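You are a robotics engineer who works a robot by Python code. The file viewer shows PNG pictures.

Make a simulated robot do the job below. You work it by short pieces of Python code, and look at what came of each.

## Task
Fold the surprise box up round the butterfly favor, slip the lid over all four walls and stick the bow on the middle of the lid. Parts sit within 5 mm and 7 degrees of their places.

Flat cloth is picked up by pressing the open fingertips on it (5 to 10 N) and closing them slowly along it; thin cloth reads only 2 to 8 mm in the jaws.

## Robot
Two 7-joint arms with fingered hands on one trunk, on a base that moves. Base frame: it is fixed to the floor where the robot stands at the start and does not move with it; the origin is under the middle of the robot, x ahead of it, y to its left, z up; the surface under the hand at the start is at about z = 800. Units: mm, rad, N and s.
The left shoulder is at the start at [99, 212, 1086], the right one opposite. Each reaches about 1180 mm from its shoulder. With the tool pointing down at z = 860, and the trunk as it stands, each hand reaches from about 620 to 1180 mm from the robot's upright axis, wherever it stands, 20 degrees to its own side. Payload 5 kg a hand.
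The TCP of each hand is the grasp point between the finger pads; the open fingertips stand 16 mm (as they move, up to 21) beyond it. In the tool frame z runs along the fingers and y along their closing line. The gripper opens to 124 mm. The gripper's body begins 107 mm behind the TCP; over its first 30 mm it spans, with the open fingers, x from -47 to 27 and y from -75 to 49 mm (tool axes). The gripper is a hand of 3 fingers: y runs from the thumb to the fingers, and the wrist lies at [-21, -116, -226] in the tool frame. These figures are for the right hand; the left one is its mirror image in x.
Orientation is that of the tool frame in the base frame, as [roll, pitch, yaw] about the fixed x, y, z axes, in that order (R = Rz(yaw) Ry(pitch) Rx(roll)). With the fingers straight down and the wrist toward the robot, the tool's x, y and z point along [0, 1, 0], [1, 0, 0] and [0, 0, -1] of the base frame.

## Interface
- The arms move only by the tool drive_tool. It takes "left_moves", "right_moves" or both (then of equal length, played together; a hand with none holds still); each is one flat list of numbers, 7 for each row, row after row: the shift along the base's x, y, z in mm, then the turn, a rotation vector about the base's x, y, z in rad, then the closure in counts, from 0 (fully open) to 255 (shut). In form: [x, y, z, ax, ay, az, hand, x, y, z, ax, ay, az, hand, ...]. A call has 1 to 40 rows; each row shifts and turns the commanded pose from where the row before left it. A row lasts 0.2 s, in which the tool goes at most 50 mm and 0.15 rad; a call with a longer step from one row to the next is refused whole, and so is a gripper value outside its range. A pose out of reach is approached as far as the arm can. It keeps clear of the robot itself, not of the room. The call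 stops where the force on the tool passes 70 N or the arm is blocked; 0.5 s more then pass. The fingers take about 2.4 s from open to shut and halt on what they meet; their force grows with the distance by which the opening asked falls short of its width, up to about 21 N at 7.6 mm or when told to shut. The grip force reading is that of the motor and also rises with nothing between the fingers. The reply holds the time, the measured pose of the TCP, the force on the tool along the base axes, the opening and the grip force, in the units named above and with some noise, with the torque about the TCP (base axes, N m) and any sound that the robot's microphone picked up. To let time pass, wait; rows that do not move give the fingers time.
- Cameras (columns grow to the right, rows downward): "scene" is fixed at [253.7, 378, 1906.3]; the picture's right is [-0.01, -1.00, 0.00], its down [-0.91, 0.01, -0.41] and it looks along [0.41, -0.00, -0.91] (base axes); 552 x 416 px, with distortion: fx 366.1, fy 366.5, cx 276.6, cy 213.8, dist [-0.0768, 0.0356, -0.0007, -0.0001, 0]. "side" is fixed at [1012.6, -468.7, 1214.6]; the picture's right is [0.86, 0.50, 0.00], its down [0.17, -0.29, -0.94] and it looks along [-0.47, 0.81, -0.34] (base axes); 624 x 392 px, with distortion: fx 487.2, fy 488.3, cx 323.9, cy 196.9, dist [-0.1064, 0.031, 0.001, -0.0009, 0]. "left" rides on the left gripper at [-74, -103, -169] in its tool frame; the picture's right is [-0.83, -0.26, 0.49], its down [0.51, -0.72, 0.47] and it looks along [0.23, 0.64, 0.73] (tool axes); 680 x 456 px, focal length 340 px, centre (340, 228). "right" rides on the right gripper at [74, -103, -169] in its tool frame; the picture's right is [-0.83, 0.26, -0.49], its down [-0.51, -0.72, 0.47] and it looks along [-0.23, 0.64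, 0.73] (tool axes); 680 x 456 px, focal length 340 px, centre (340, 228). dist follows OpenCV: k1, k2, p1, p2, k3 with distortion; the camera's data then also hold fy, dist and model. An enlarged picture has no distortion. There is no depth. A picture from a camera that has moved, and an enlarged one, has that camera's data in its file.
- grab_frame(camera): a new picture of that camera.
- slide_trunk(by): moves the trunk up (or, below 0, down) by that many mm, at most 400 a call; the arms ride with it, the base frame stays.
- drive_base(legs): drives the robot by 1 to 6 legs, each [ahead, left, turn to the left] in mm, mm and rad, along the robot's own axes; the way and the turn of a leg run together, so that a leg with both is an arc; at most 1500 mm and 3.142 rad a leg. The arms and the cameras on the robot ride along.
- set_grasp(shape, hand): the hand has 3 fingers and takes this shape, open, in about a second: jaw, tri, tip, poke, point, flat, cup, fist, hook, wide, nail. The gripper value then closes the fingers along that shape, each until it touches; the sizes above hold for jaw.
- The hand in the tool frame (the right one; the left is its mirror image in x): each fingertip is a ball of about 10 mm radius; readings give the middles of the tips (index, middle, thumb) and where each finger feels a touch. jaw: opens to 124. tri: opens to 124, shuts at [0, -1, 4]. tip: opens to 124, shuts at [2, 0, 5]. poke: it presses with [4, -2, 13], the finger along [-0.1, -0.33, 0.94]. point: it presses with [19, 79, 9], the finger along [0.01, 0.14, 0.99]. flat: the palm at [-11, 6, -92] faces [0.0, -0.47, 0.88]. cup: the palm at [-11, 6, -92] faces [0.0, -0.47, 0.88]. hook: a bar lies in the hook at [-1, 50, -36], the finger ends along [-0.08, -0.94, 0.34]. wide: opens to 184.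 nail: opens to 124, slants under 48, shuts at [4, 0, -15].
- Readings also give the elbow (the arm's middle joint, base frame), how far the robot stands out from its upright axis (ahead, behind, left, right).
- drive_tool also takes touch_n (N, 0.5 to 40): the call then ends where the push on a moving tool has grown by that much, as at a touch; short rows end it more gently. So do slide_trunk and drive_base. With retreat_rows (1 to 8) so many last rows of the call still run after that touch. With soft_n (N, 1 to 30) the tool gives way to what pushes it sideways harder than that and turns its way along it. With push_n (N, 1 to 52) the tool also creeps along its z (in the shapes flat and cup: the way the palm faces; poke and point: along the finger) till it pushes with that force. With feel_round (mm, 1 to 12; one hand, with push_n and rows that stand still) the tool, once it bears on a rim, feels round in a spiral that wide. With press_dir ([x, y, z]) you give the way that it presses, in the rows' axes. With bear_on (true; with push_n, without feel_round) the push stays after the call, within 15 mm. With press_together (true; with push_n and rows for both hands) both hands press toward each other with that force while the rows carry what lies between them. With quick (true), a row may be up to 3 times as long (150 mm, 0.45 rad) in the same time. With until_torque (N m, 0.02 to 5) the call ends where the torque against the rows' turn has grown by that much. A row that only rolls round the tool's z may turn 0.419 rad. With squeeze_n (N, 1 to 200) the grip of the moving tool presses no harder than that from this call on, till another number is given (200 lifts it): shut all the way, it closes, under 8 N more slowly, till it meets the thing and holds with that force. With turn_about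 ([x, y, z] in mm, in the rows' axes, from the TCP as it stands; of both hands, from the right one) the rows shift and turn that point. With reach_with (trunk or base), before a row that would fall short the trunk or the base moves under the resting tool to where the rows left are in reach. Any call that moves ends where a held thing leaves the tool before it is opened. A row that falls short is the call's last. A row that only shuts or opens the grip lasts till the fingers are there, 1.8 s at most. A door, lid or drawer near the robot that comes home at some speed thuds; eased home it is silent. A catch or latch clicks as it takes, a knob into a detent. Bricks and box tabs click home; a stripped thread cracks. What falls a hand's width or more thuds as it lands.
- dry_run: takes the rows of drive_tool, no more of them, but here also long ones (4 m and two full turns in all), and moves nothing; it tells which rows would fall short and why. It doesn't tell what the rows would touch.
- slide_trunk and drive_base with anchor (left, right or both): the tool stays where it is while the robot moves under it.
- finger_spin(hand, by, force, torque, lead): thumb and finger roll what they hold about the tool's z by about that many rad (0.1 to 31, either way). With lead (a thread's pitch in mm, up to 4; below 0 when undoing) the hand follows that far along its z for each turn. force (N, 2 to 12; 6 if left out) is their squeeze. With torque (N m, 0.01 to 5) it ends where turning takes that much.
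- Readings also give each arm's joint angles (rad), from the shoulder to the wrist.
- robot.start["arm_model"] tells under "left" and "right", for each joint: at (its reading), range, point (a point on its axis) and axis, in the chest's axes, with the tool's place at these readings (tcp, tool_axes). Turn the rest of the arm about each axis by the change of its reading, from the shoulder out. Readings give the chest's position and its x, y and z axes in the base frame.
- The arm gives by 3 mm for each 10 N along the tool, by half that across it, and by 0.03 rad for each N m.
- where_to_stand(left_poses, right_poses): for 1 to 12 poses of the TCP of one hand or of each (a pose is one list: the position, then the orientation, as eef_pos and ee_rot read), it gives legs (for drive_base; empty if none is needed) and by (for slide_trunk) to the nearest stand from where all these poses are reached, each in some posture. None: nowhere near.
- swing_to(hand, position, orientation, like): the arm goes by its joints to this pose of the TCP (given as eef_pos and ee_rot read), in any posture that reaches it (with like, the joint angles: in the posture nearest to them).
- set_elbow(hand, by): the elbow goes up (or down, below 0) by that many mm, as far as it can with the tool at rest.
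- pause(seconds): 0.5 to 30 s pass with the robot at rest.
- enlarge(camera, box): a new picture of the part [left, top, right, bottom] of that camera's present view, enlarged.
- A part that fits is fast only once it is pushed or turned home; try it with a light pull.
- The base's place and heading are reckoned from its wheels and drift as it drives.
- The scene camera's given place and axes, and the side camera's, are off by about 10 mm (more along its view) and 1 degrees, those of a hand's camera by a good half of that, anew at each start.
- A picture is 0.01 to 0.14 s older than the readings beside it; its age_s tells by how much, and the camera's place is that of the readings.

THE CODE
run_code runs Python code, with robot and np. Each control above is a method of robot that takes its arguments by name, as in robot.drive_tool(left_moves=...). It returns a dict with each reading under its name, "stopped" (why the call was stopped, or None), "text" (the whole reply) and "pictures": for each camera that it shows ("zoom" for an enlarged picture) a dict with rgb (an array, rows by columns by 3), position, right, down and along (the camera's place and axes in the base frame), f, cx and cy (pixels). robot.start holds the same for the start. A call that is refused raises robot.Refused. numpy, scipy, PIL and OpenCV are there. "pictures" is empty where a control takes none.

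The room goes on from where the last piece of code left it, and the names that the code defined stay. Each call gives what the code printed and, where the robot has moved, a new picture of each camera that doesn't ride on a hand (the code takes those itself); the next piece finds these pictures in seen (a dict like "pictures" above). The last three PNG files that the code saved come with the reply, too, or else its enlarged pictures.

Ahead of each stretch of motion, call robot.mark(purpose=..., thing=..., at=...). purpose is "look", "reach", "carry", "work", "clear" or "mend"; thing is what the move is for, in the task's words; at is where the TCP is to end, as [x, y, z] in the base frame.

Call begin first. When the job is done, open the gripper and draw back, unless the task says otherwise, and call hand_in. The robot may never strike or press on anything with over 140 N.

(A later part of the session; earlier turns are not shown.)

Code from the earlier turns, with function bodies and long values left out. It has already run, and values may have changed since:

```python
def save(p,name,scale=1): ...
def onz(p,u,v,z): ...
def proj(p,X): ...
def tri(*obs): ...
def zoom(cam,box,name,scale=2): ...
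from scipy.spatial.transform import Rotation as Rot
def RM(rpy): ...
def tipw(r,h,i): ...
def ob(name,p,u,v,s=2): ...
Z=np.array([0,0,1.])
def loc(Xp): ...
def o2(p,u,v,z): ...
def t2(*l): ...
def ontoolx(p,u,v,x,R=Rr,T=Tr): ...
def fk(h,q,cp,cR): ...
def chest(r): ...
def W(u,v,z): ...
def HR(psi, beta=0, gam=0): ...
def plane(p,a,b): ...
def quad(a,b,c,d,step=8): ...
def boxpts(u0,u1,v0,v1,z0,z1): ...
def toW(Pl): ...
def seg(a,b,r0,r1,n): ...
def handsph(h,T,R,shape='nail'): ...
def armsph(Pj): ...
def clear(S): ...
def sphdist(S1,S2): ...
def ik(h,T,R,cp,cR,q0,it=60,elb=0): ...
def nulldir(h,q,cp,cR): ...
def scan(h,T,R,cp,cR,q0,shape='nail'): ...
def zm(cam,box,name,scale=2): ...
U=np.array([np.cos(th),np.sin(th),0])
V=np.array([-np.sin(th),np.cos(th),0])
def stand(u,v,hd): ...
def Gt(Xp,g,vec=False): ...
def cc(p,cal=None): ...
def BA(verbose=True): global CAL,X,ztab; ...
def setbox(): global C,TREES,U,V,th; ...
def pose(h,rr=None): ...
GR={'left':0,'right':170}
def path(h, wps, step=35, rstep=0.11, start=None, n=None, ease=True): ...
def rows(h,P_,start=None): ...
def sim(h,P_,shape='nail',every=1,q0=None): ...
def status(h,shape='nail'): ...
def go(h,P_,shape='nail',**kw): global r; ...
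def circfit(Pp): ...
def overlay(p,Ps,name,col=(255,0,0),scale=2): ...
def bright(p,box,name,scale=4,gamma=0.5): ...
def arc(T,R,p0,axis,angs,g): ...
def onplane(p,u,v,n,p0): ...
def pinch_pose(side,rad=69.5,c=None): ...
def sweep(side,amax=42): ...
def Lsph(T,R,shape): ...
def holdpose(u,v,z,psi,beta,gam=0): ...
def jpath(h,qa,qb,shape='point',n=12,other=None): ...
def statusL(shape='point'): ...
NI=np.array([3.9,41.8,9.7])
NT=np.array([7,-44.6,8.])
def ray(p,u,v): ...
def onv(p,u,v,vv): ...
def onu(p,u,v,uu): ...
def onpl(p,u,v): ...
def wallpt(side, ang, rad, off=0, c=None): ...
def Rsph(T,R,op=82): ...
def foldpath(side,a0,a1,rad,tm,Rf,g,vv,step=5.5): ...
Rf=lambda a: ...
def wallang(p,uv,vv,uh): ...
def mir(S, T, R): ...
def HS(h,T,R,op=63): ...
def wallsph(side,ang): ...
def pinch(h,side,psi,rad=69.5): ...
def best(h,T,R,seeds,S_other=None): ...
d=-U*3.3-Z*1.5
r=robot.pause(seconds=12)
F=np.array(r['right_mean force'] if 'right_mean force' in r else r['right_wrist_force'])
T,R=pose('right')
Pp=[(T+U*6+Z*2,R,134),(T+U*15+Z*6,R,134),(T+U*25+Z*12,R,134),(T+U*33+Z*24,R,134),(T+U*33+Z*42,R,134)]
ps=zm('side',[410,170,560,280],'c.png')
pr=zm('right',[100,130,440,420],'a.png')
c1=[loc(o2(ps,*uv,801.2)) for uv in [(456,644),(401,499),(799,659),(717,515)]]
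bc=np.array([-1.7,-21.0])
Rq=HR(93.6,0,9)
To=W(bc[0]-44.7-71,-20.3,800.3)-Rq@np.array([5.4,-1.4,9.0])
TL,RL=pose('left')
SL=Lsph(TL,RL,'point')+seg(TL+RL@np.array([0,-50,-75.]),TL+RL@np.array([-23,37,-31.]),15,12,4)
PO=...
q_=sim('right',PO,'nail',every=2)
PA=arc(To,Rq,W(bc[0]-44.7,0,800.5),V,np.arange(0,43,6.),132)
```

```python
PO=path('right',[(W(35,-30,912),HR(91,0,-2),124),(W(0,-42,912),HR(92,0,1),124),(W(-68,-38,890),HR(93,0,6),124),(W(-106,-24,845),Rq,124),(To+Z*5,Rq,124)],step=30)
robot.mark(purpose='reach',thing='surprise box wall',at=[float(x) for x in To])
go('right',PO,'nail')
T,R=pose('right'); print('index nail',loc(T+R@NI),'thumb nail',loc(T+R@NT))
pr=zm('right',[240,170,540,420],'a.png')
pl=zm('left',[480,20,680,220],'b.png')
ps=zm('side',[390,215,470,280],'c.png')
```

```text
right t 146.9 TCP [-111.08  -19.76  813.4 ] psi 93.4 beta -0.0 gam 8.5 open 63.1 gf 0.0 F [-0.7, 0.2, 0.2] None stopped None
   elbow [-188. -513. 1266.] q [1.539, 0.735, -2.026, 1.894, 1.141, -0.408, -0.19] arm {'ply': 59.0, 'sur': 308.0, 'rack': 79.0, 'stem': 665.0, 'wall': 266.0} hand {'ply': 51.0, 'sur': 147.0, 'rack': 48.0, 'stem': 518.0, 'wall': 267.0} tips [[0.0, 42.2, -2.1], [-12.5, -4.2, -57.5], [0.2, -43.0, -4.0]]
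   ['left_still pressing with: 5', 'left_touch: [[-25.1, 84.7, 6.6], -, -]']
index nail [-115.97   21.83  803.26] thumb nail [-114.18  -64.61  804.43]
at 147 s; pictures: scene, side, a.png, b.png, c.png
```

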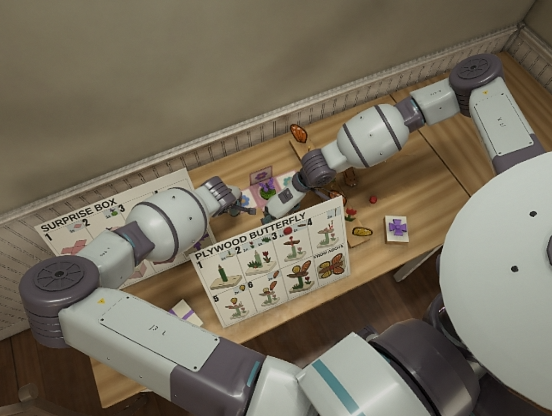

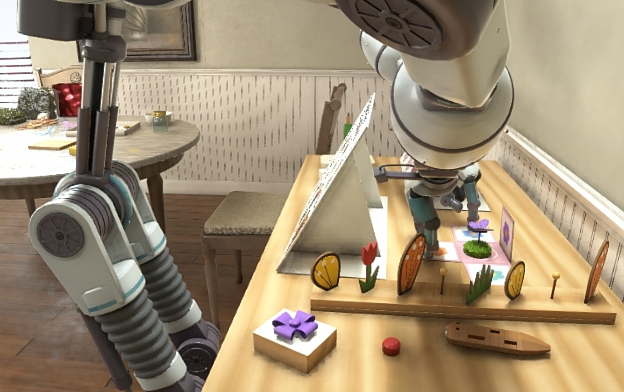

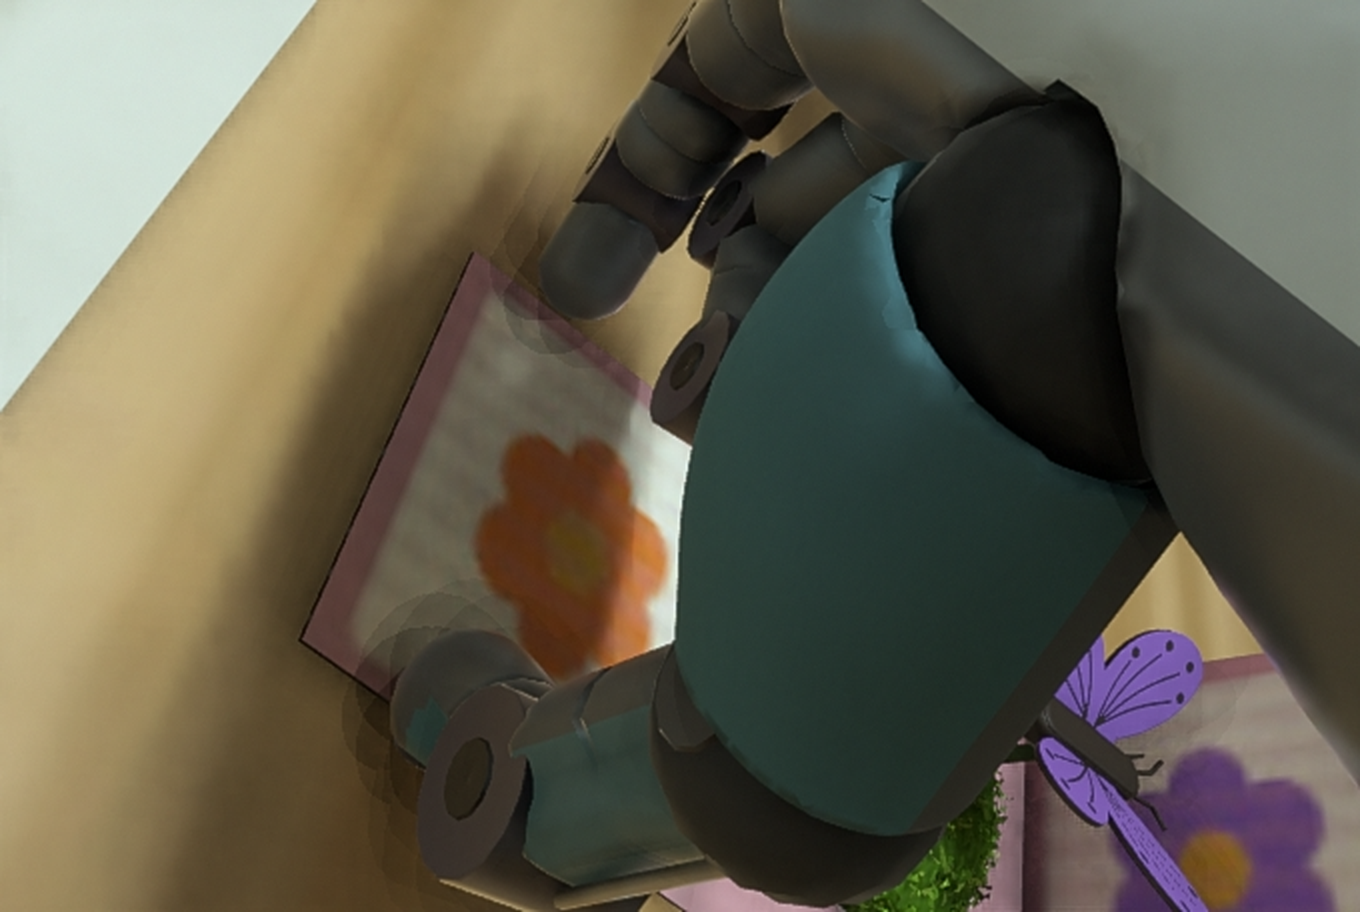

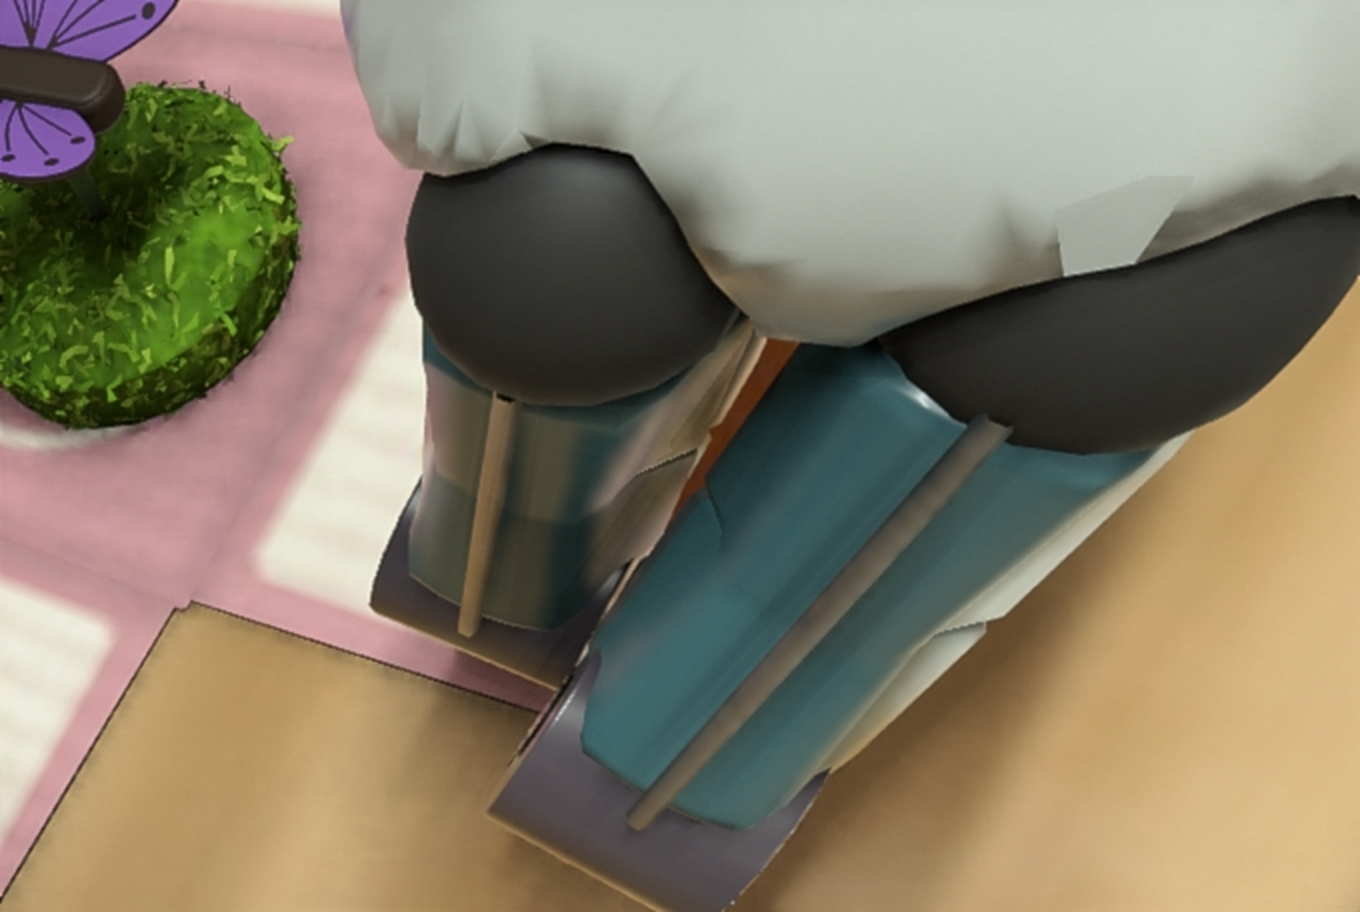

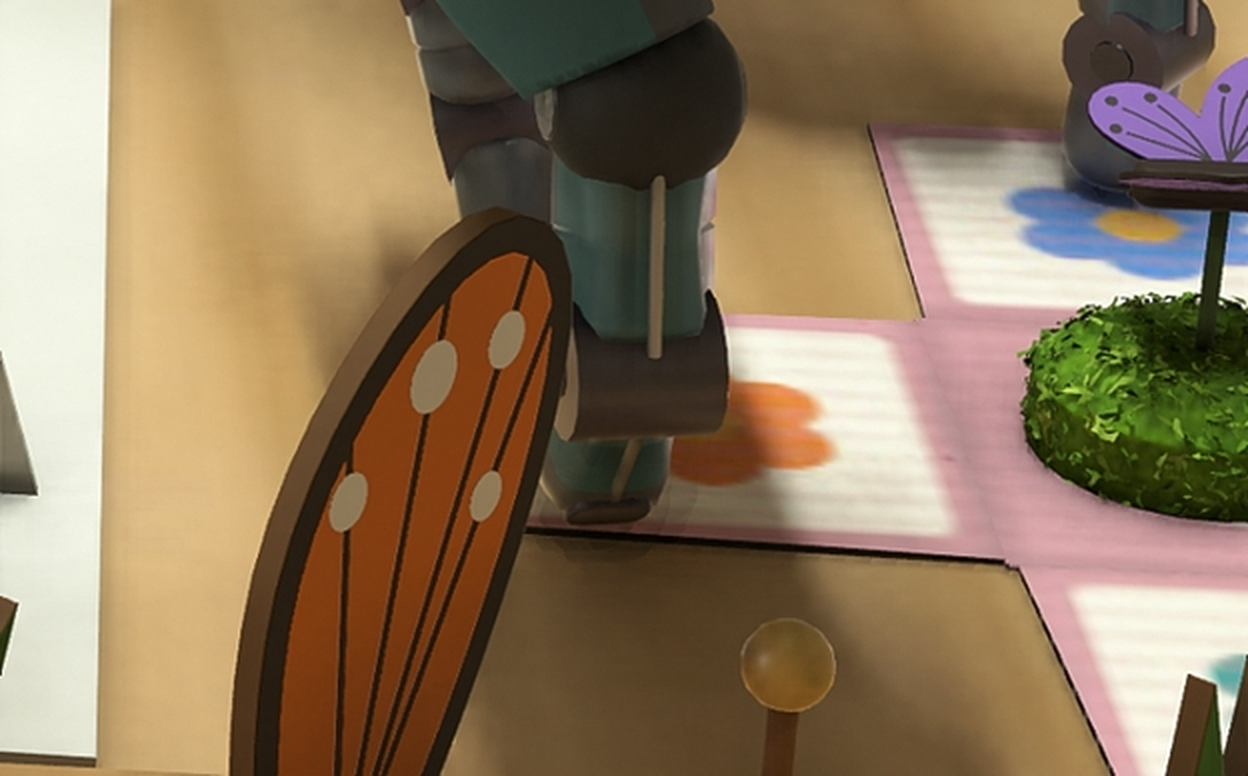

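```python
for zc in (799,800,801.2,802):
    A_=[loc(o2(pr,*uv,zc)) for uv in [(474,253),(652,387),(301,639),(388,700)]]
    print(zc,'width',round(np.linalg.norm(A_[0]-A_[2]),2),'index edge',round(np.interp(-116,[A_[0][0],A_[1][0]],[A_[0][1],A_[1][1]]),2),'thumb edge',round(np.interp(-114.2,[A_[2][0],A_[3][0]],[A_[2][1],A_[3][1]]),2),A_[0],A_[2])
print([loc(o2(ps,*uv,801.2)) for uv in [(528,528),(1006,561),(730,315),(918,320)]])
```

```text
799 width 82.19 index edge 21.89 thumb edge -61.54 [-129.84   21.44  799.  ] [-131.09  -60.74  799.  ]
800 width 81.71 index edge 21.03 thumb edge -61.96 [-130.28   20.57  800.  ] [-131.53  -61.14  800.  ]
801.2 width 81.14 index edge 20.0 thumb edge -62.43 [-130.81   19.52  801.2 ] [-132.05  -61.61  801.2 ]
802 width 80.76 index edge 19.32 thumb edge -62.75 [-131.16   18.82  802.  ] [-132.39  -61.93  802.  ]
[array([-121.61,  -60.72,  801.2 ]), array([-48.53, -65.24, 801.2 ]), array([-78.83,  22.68, 801.2 ]), array([-47.16,  23.6 , 801.2 ])]
at 147 s; pictures: none, as the robot has not moved
```

```python
T,R=pose('right')
go('right',[(T-Z*2+V*0.3,R,124),(T-Z*4+V*0.3,R,124),(T-Z*6+V*0.3,R,124),(T-Z*8+V*0.3,R,124)],'nail',touch_n=2.5)
r=robot.drive_tool(right_moves=[0,0,0,0,0,0,124]*4,push_n=9); status('right')
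T,R=pose('right'); print('index nail',loc(T+R@NI),'thumb nail',loc(T+R@NT), r['right_moment'],[None if t is None else loc(T+R@np.array(t)) for t in r['right_touch']])
pr=zm('right',[240,170,540,420],'a.png')
ps=zm('side',[390,215,470,280],'c.png')
```

```text
right t 148.1 TCP [-111.33  -19.1   810.6 ] psi 93.4 beta -0.0 gam 8.5 open 63.1 gf 0.0 F [-0.1, 0.5, 0.1] None stopped stopped in row 4 (right hand): the force on the tool changed by as much as was asked; the commanded pose now lies on the row's line, as far along as the tool got
   elbow [-193. -511. 1264.] q [1.532, 0.733, -2.023, 1.89, 1.136, -0.408, -0.188] arm {'ply': 59.0, 'sur': 307.0, 'rack': 77.0, 'stem': 664.0, 'wall': 266.0} hand {'ply': 52.0, 'sur': 146.0, 'rack': 47.0, 'stem': 517.0, 'wall': 267.0} tips [[0.0, 42.2, -2.1], [-12.5, -4.2, -57.5], [0.2, -43.0, -4.0]]
   ['left_still pressing with: 5', 'left_touch: [[-25.2, 85.0, 7.0], -, -]', "stopped in row 4 (right hand): the force on the tool changed by as much as was asked; the commanded pose now lies on the row's line, as far along as the tool got"]
right t 149.4 TCP [-111.39  -18.74  810.9 ] psi 93.3 beta 0.3 gam 8.7 open 64.4 gf 0.1 F [-1.1, -1.1, 10.7] [-1.25, -1.1, 9.17] stopped None
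   elbow [-189. -506. 1262.] q [1.531, 0.731, -2.021, 1.89, 1.133, -0.415, -0.183] arm {'ply': 56.0, 'sur': 308.0, 'rack': 79.0, 'stem': 663.0, 'wall': 269.0} hand {'ply': 51.0, 'sur': 146.0, 'rack': 48.0, 'stem': 517.0, 'wall': 268.0} tips [[-0.1, 41.4, -0.9], [-12.5, -4.2, -57.5], [0.2, -41.7, -3.2]]
   ['left_still pressing with: 5', 'left_touch: [[-24.8, 85.4, 7.1], -, -]', 'right_touch: [[4.2, 41.9, 9.6], -, [0.7, -44.0, 9.8]]']
index nail [-116.18   22.81  800.53] thumb nail [-114.54  -63.64  802.14] [-0.19, -0.09, -0.06] [array([-116.49,   22.89,  800.59]), None, array([-108.09,  -62.67,  801.31])]
at 149 s; pictures: scene, side, a.png, c.png
```

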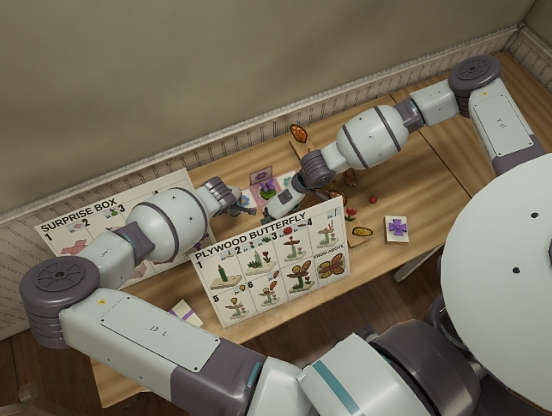

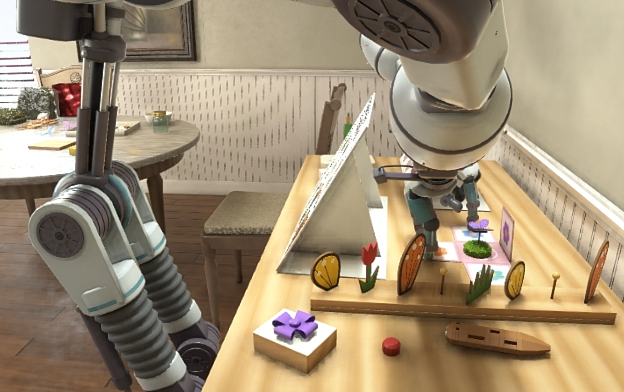

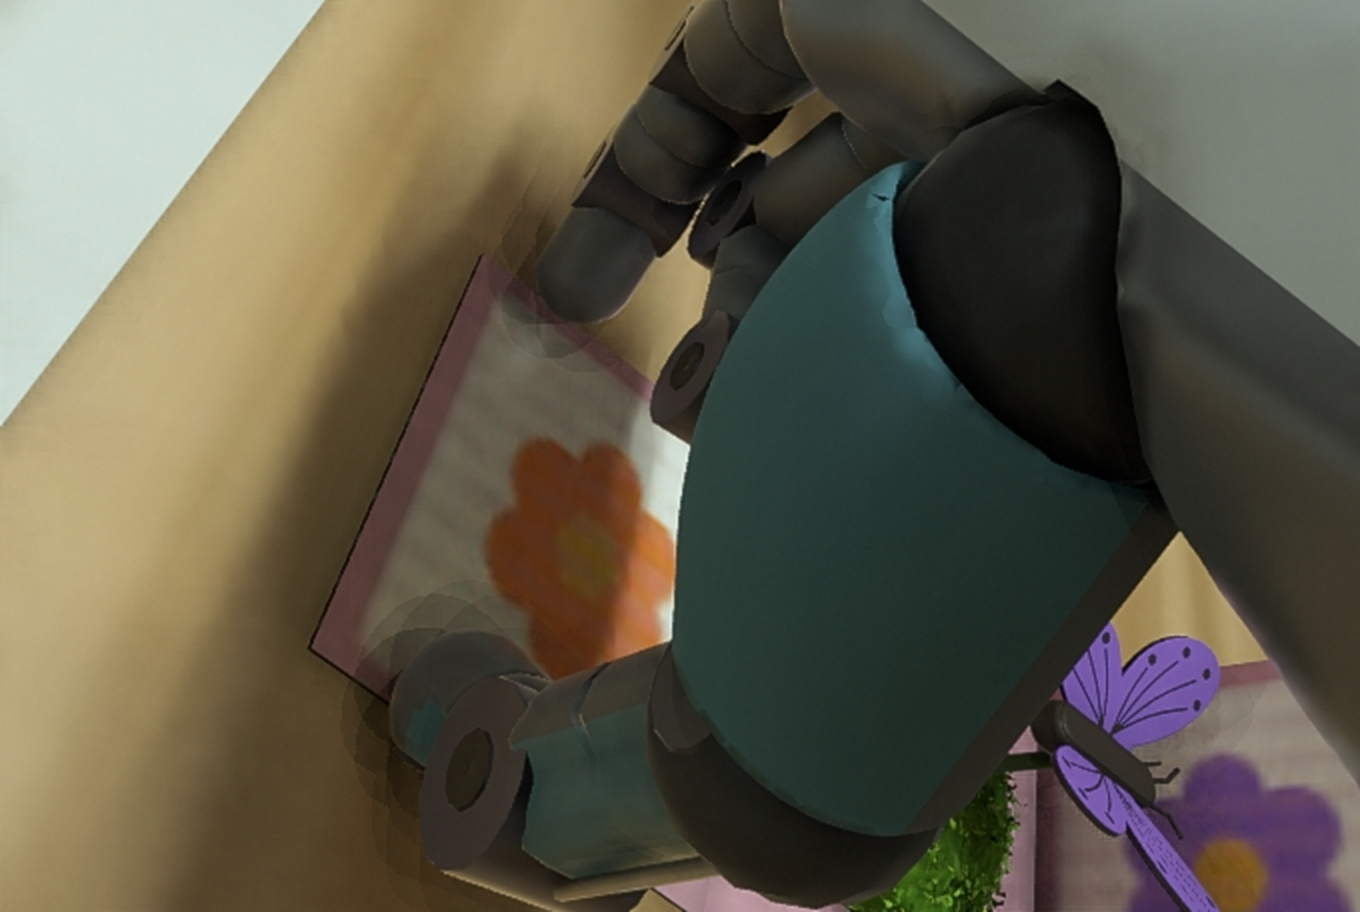

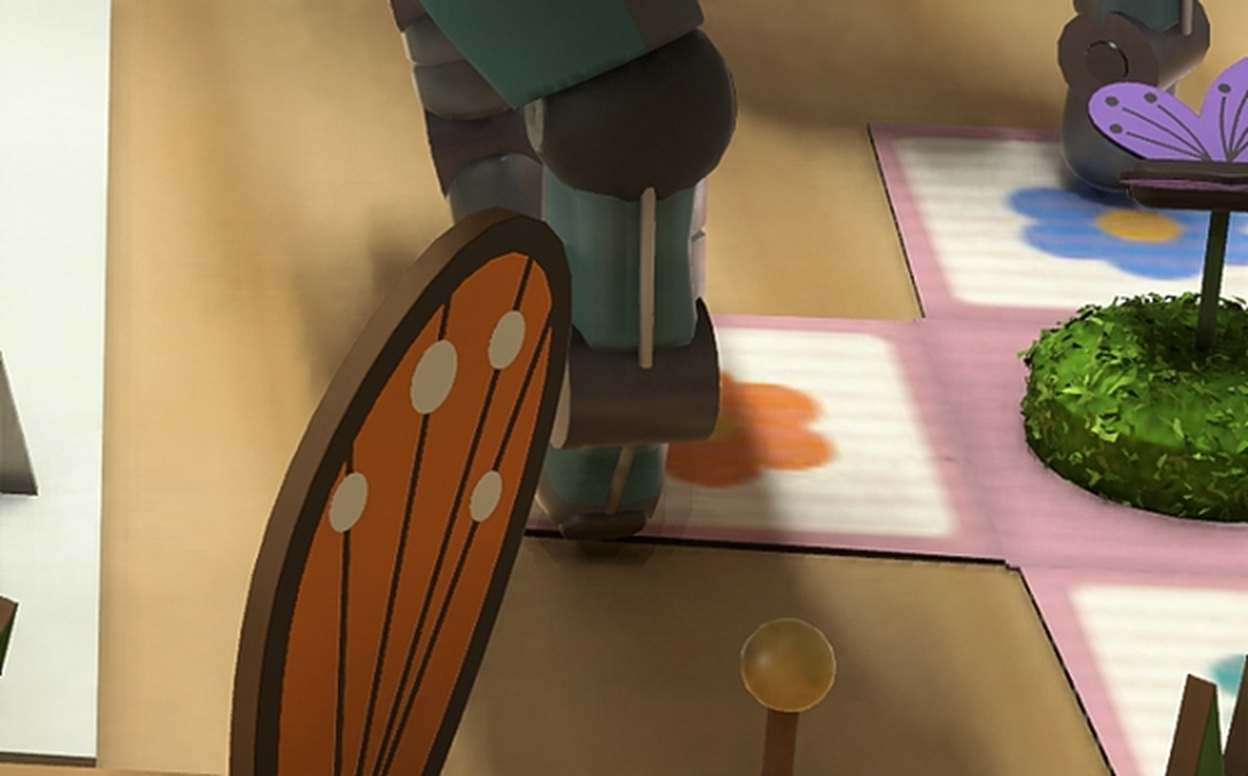

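```python
d=-V*0.65
r=robot.drive_tool(right_moves=[0,0,3.5,0,0,0,124]+[*d,0,0,0,124]*2+[0,0,0,0,0,0,124]); status('right')
r=robot.drive_tool(right_moves=[0,0,0,0,0,0,124]*4,push_n=9); status('right')
T,R=pose('right'); print('index nail',loc(T+R@NI),'thumb nail',loc(T+R@NT), r['right_moment'],[None if t is None else loc(T+R@np.array(t)) for t in r['right_touch']])
pr=zm('right',[240,170,540,420],'a.png')
ps=zm('side',[390,215,470,280],'c.png')
```

```text
right t 150.6 TCP [-110.12  -21.28  810.7 ] psi 93.3 beta 0.1 gam 8.7 open 63.7 gf 0.1 F [0.1, 0.4, 0.8] None stopped None
   elbow [-191. -509. 1260.] q [1.532, 0.735, -2.021, 1.89, 1.134, -0.414, -0.188] arm {'ply': 60.0, 'sur': 308.0, 'rack': 77.0, 'stem': 665.0, 'wall': 266.0} hand {'ply': 52.0, 'sur': 148.0, 'rack': 46.0, 'stem': 519.0, 'wall': 267.0} tips [[-0.7, 41.0, -1.7], [-12.5, -4.2, -57.5], [0.0, -43.4, -2.6]]
   ['left_still pressing with: 5', 'left_touch: [[-25.2, 84.2, 7.6], -, -]']
right t 151.5 TCP [-110.76  -20.01  810.1 ] psi 93.2 beta -0.1 gam 8.7 open 63.7 gf 0.1 F [0.0, -1.7, 9.6] [-0.04, -0.74, 7.59] stopped None
   elbow [-192. -510. 1262.] q [1.529, 0.735, -2.021, 1.887, 1.14, -0.403, -0.195] arm {'ply': 60.0, 'sur': 309.0, 'rack': 76.0, 'stem': 666.0, 'wall': 266.0} hand {'ply': 52.0, 'sur': 147.0, 'rack': 46.0, 'stem': 518.0, 'wall': 267.0} tips [[-0.7, 41.0, -1.7], [-12.5, -4.2, -57.5], [0.0, -43.4, -2.6]]
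   ['left_still pressing with: 5', 'left_touch: [[-25.6, 83.7, 7.4], -, -]', 'right_touch: [[4.0, 41.1, 8.4], -, [8.2, -44.0, 8.7]]']
index nail [-115.51   21.61  800.03] thumb nail [-113.95  -64.84  801.02] [0.07, 0.08, 0.04] [array([-115.76,   20.89,  801.3 ]), None, array([-115.06,  -64.3 ,  800.15])]
at 152 s; pictures: scene, side, a.png, c.png
```

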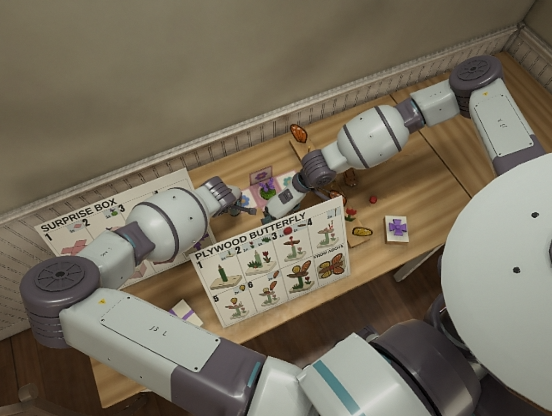

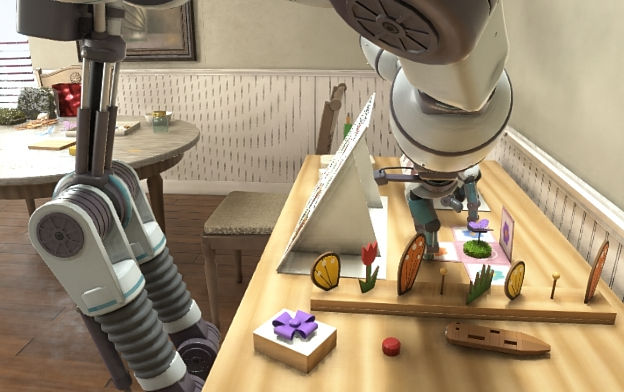

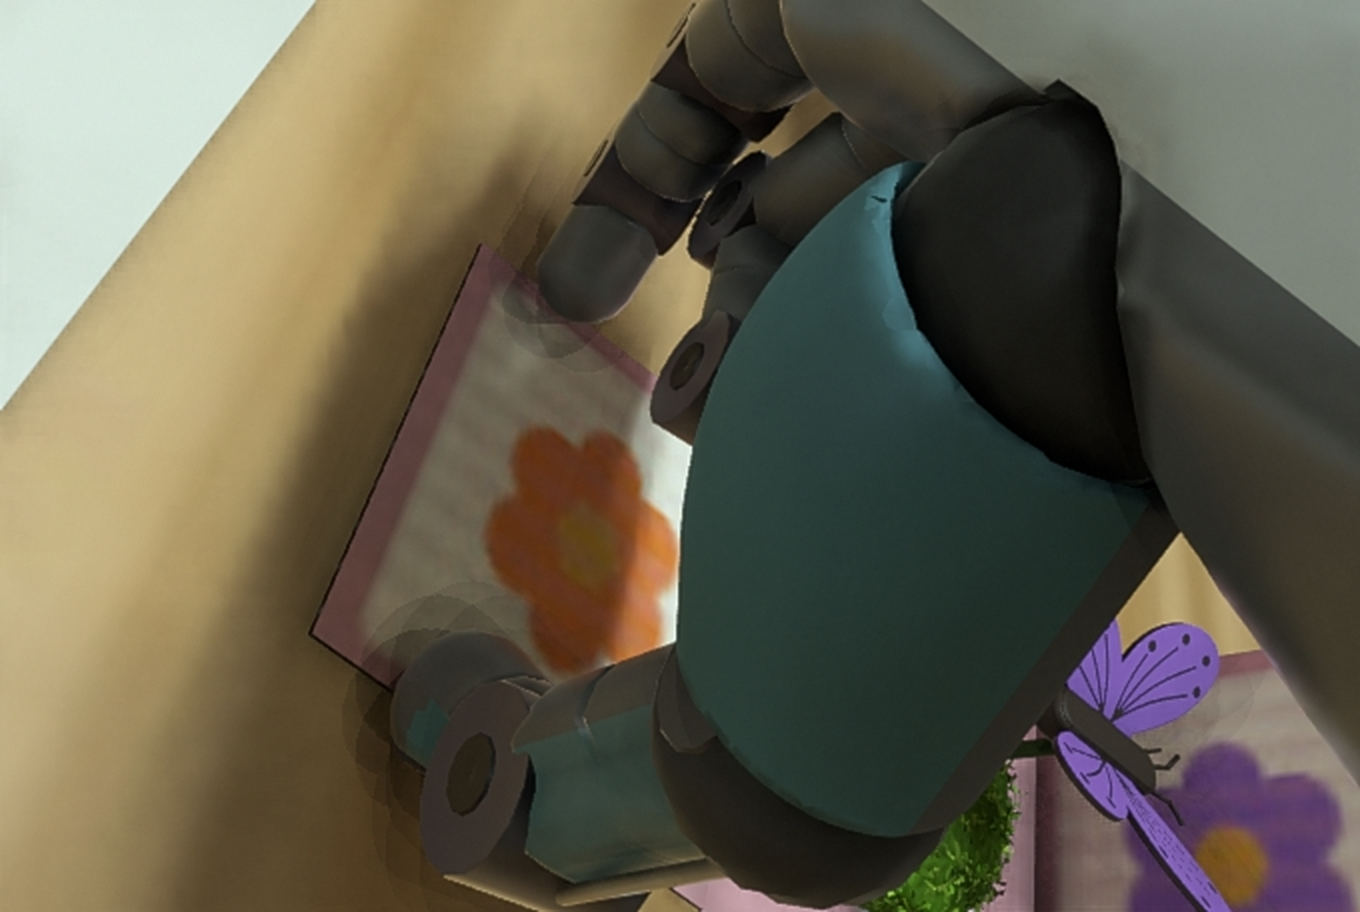

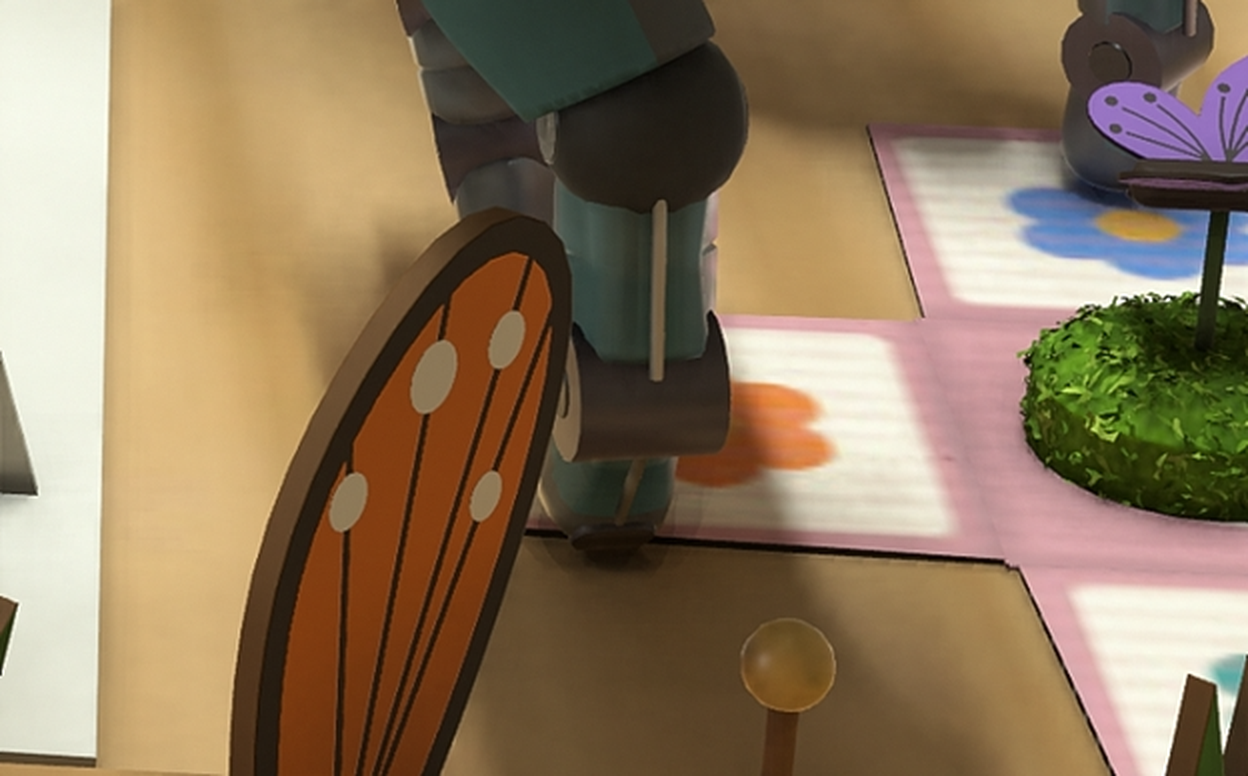

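```python
for zc in (800.6,801.3):
    A_=[loc(o2(pr,*uv,zc)) for uv in [(481,244),(652,377),(311,633),(390,690)]]
    print(zc,'width',round(np.linalg.norm(A_[0]-A_[2]),2),'index edge',round(np.interp(-115.5,[A_[0][0],A_[1][0]],[A_[0][1],A_[1][1]]),2),'thumb edge',round(np.interp(-114.2,[A_[2][0],A_[3][0]],[A_[2][1],A_[3][1]]),2))
g_=robot.grab_frame(camera='right'); print([k for k in g_.keys()])
pr=zm('right',[310,215,390,285],'b.png')
pz=zm('scene',[250,195,290,225],'a.png')
```

```text
800.6 width 81.87 index edge 21.89 thumb edge -61.17
801.3 width 81.53 index edge 21.27 thumb edge -61.46
['stopped', 'text', 'taken', 'pictures']
at 152 s; pictures: b.png, a.png
```

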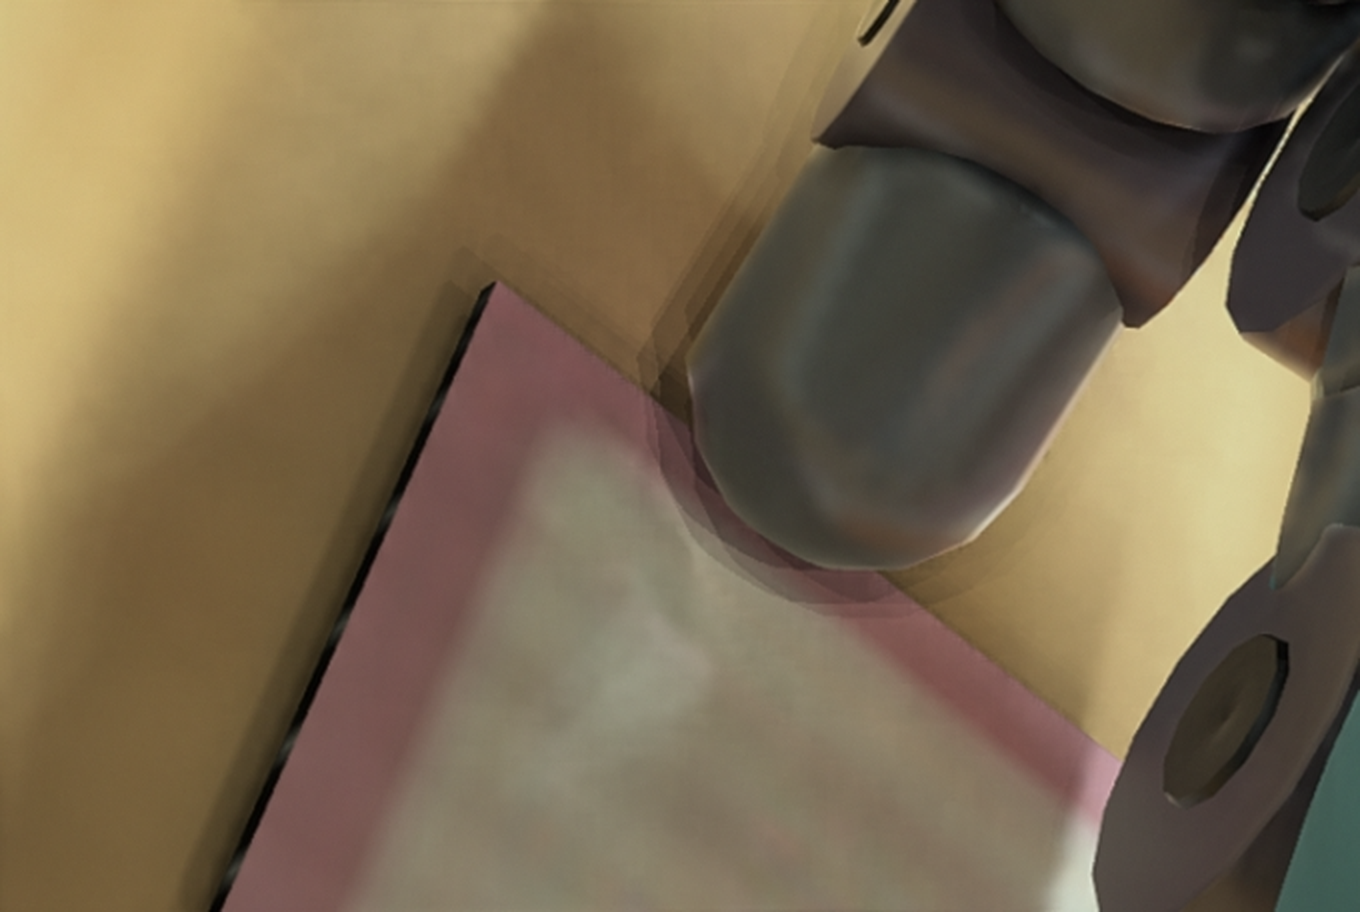

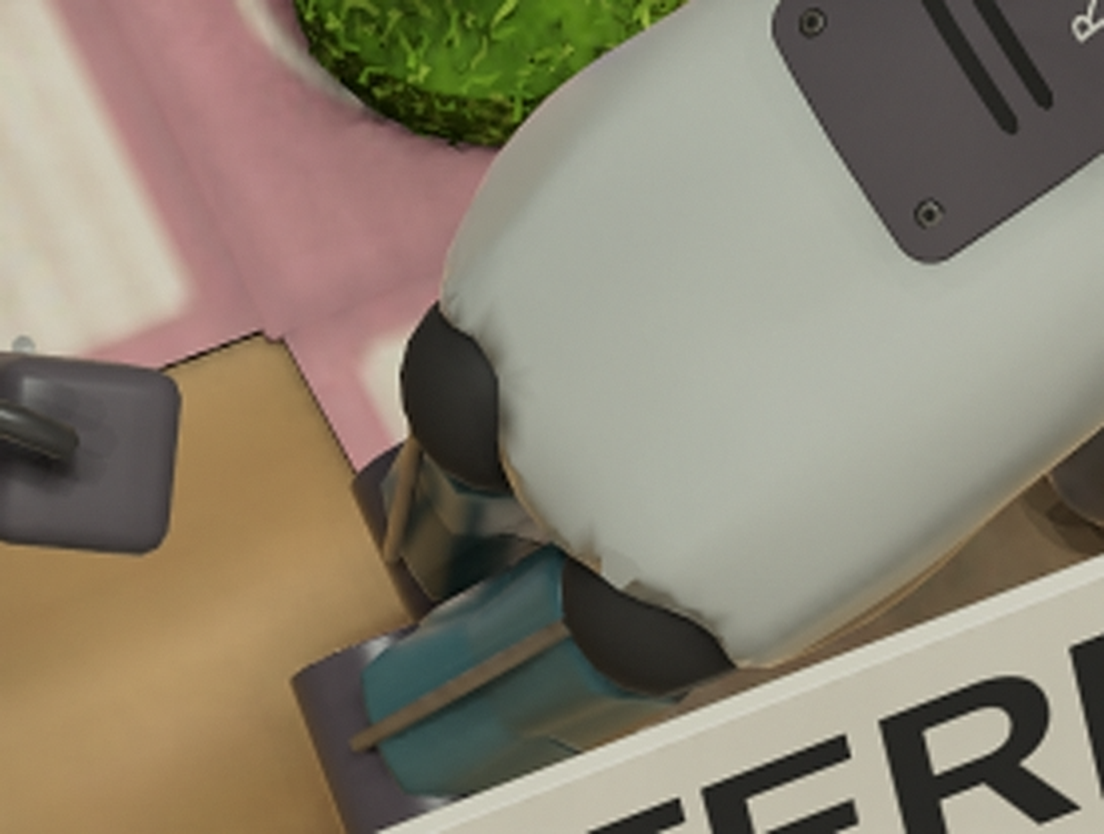

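```python
r=robot.drive_tool(right_moves=[0,0,0,0,0,0,132]*4,squeeze_n=6); GR['right']=132; status('right')
if r['right_gripper_force']>4 and r['right_gripper_width']>61:
    T,R=pose('right'); Tg,Rg=T.copy(),R.copy(); h0=W(-46.2,-21,800.3); axo=Rot.from_rotvec(Z*np.radians(-0.5)).apply(V)
    PA=arc(T,R,h0,axo,[1.5,4,7,10,13,16,19,22,25,27.5,29],132)
    robot.mark(purpose='work',thing='surprise box wall',at=[float(x) for x in PA[-1][0]])
    r=robot.drive_tool(right_moves=[0,0,3.5,0,0,0,132]+rows('right',PA)); status('right')
ps=zm('side',[390,190,540,290],'c.png'); pr=zm('right',[240,170,540,420],'a.png')
```

```text
right t 152.9 TCP [-110.43  -20.27  810.  ] psi 93.3 beta 0.0 gam 8.7 open 63.4 gf 6.4 F [-1.1, -2.0, 8.9] [0.12, -1.63, 9.52] stopped None
   elbow [-192. -510. 1262.] q [1.529, 0.735, -2.021, 1.887, 1.136, -0.41, -0.192] arm {'ply': 60.0, 'sur': 309.0, 'rack': 75.0, 'stem': 666.0, 'wall': 266.0} hand {'ply': 52.0, 'sur': 147.0, 'rack': 46.0, 'stem': 519.0, 'wall': 267.0} tips [[1.5, 40.9, -2.5], [-13.0, -3.5, -68.8], [0.3, -41.8, -3.2]]
   ['left_still pressing with: 5', 'left_touch: [[-24.7, 84.9, 6.9], -, -]', 'right_touch: [[1.4, 41.2, 8.5], -, [0.7, -43.1, 9.8]]']
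right t 154.7 TCP [-105.37  -19.25  824.3 ] psi 93.1 beta -0.9 gam -2.0 open 61.2 gf 6.0 F [0.9, 0.4, -0.3] None stopped stopped in row 7 (right hand): the held thing left the tool; the commanded pose is now the measured one
   elbow [-178. -494. 1281.] q [1.59, 0.702, -2.054, 1.794, 1.728, -0.433, -0.6] arm {'ply': 97.0, 'sur': 300.0, 'rack': 98.0, 'stem': 677.0, 'wall': 229.0} hand {'ply': 69.0, 'sur': 146.0, 'rack': 66.0, 'stem': 522.0, 'wall': 220.0} tips [[1.5, 36.7, -4.5], [-13.3, -4.0, -60.2], [0.9, -37.9, -4.5]]
   ['left_still pressing with: 5', 'left_touch: [[-25.0, 84.7, 6.8], -, -]', 'stopped in row 7 (right hand): the held thing left the tool; the commanded pose is now the measured one']
at 155 s; pictures: scene, side, c.png, a.png
```

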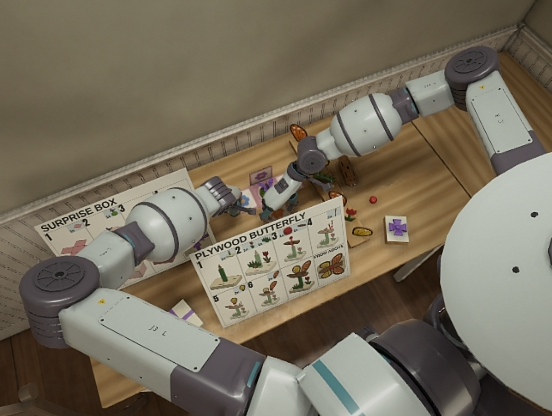

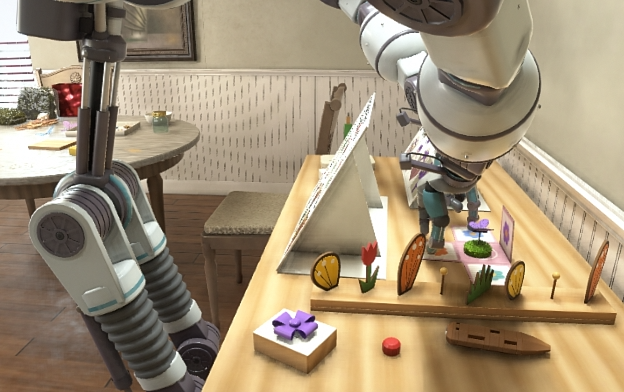

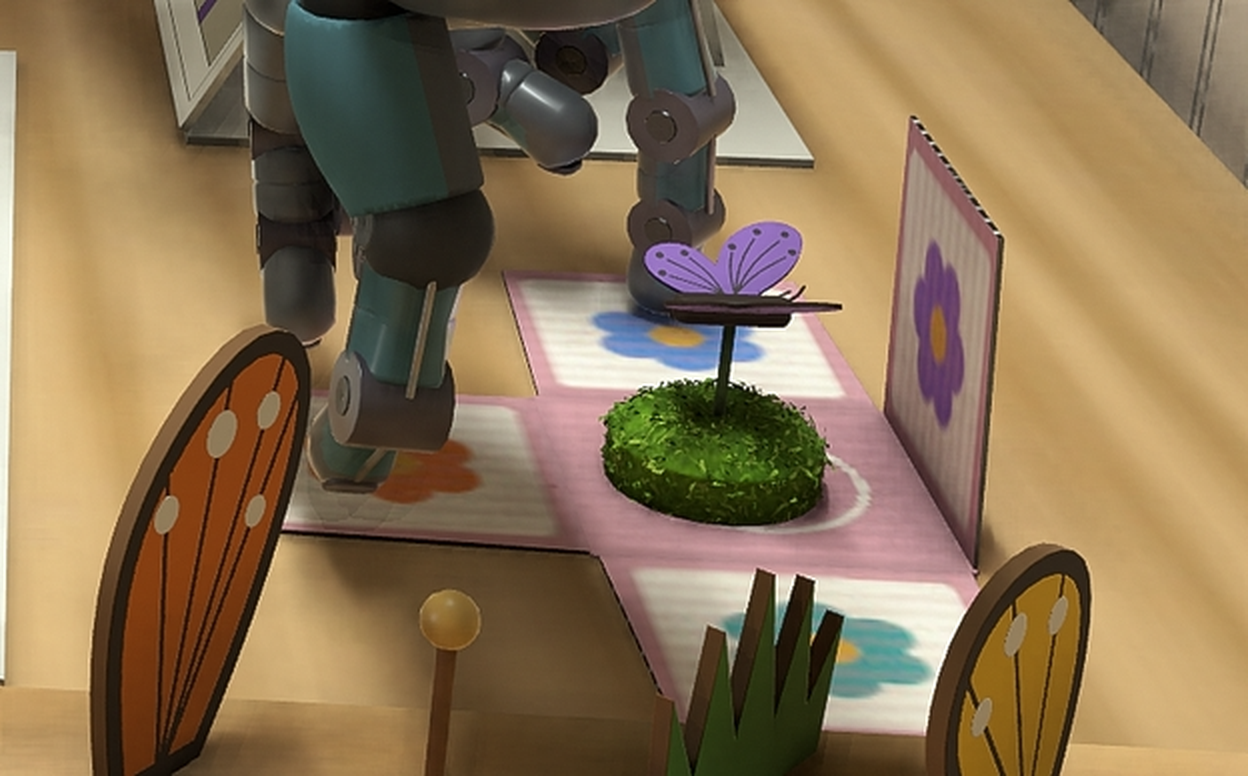

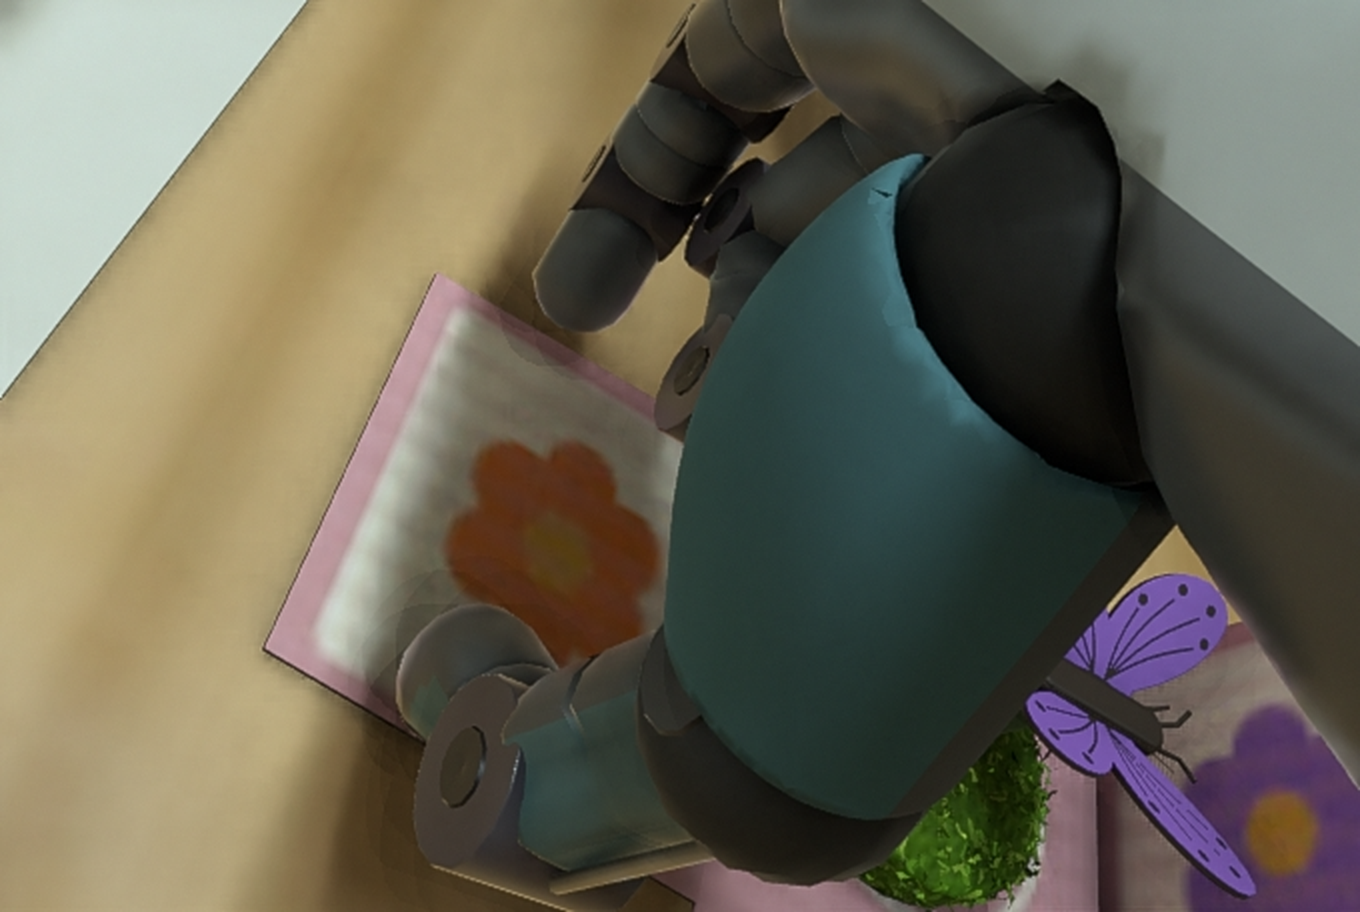

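```python
robot.mark(purpose='mend',thing='surprise box wall',at=[float(x) for x in To])
r=robot.drive_tool(left_moves=[0,0,0,0,0,0,0]*3,push_n=2.5,bear_on=True,press_dir=[0,0,-1]); statusL()
cp,cR=chest(r); Rq=HR(93.5,0,9); To=W(-111.5,-19.5,810.3)
for k,e,c,q in scan('right',To,Rq,cp,cR,r['right_joint angles'])[::2]: print(k,loc(e).round(),c['ply'],c['rack'],q.round(2))
GR['right']=124
go('right',path('right',[(To+Z*4,Rq,124)],step=8,rstep=0.05),'nail')
T,R=pose('right'); print('index nail',loc(T+R@NI),'thumb nail',loc(T+R@NT))
pr=zm('right',[240,170,540,420],'a.png')
```

```text
left t 155.4 TCP [-57.48 136.51 834.1 ] tip [ -2.95  84.28 802.77] psi -30.0 beta 15.3 gam -5.5 F [0.7, 0.0, 2.3] [-0.34, -0.4, 4.52] stopped None
   elbow [-314.  466. 1324.] q [1.714, 0.644, -2.135, 1.799, 0.99, -0.754, 0.744] arm {'ply': 30.0, 'sur': 79.0, 'rack': 327.0, 'stem': 258.0, 'wall': 261.0} hand {'ply': 56.0, 'sur': 40.0, 'rack': 246.0, 'stem': 384.0, 'wall': 194.0} tips [[-19.0, 78.0, -0.6], [13.9, -9.4, -68.3], [-23.1, 36.8, -31.3]]
-13 [-449. -411.  928.] 22.0 8.0 [ 0.4   0.37 -0.47  1.9   0.86 -1.37 -0.93]
-11 [-398. -474.  974.] 36.0 23.0 [ 0.52  0.54 -0.69  1.9   0.96 -1.19 -0.78]
-9 [-348. -515. 1030.] 43.0 38.0 [ 0.69  0.67 -0.94  1.9   1.04 -1.02 -0.66]
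-7 [-302. -536. 1088.] 49.0 54.0 [ 0.89  0.76 -1.2   1.9   1.09 -0.86 -0.55]
-5 [-262. -541. 1146.] 53.0 69.0 [ 1.11  0.79 -1.48  1.9   1.13 -0.71 -0.45]
-3 [-225. -532. 1203.] 56.0 74.0 [ 1.32  0.79 -1.76  1.9   1.14 -0.56 -0.33]
-1 [-192. -511. 1260.] 58.0 76.0 [ 1.52  0.74 -2.02  1.9   1.11 -0.41 -0.18]
0 [-178. -497. 1286.] 59.0 76.0 [ 1.61  0.7  -2.13  1.9   1.07 -0.34 -0.08]
2 [-159. -467. 1328.] 59.0 76.0 [ 1.73  0.63 -2.31  1.9   0.91 -0.23  0.18]
4 [-148. -445. 1352.] 60.0 76.0 [ 1.8   0.57 -2.4   1.9   0.68 -0.17  0.47]
6 [-142. -430. 1367.] 60.0 76.0 [ 1.84  0.54 -2.47  1.9   0.42 -0.14  0.76]
8 [-139. -417. 1378.] 60.0 76.0 [ 1.86  0.5  -2.51  1.9   0.16 -0.13  1.06]
10 [-135. -405. 1388.] 60.0 76.0 [ 1.89  0.48 -2.55  1.9  -0.11 -0.13  1.35]
right t 156.9 TCP [-112.61  -21.7   813.7 ] psi 93.6 beta -0.0 gam 9.1 open 63.6 gf 0.1 F [-0.4, 0.3, 0.3] None stopped None
   elbow [-185. -509. 1273.] q [1.569, 0.726, -2.072, 1.902, 1.096, -0.38, -0.136] arm {'ply': 58.0, 'sur': 311.0, 'rack': 78.0, 'stem': 666.0, 'wall': 266.0} hand {'ply': 49.0, 'sur': 150.0, 'rack': 47.0, 'stem': 519.0, 'wall': 271.0} tips [[-0.7, 40.8, -2.0], [-12.8, -5.0, -56.7], [0.1, -42.6, -2.7]]
   ['left_still pressing with: 2.5', 'left_touch: [[-26.1, 83.7, 7.3], -, -]']
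index nail [-117.52   19.88  803.53] thumb nail [-115.48  -66.56  804.67]
at 157 s; pictures: scene, side, a.png
```

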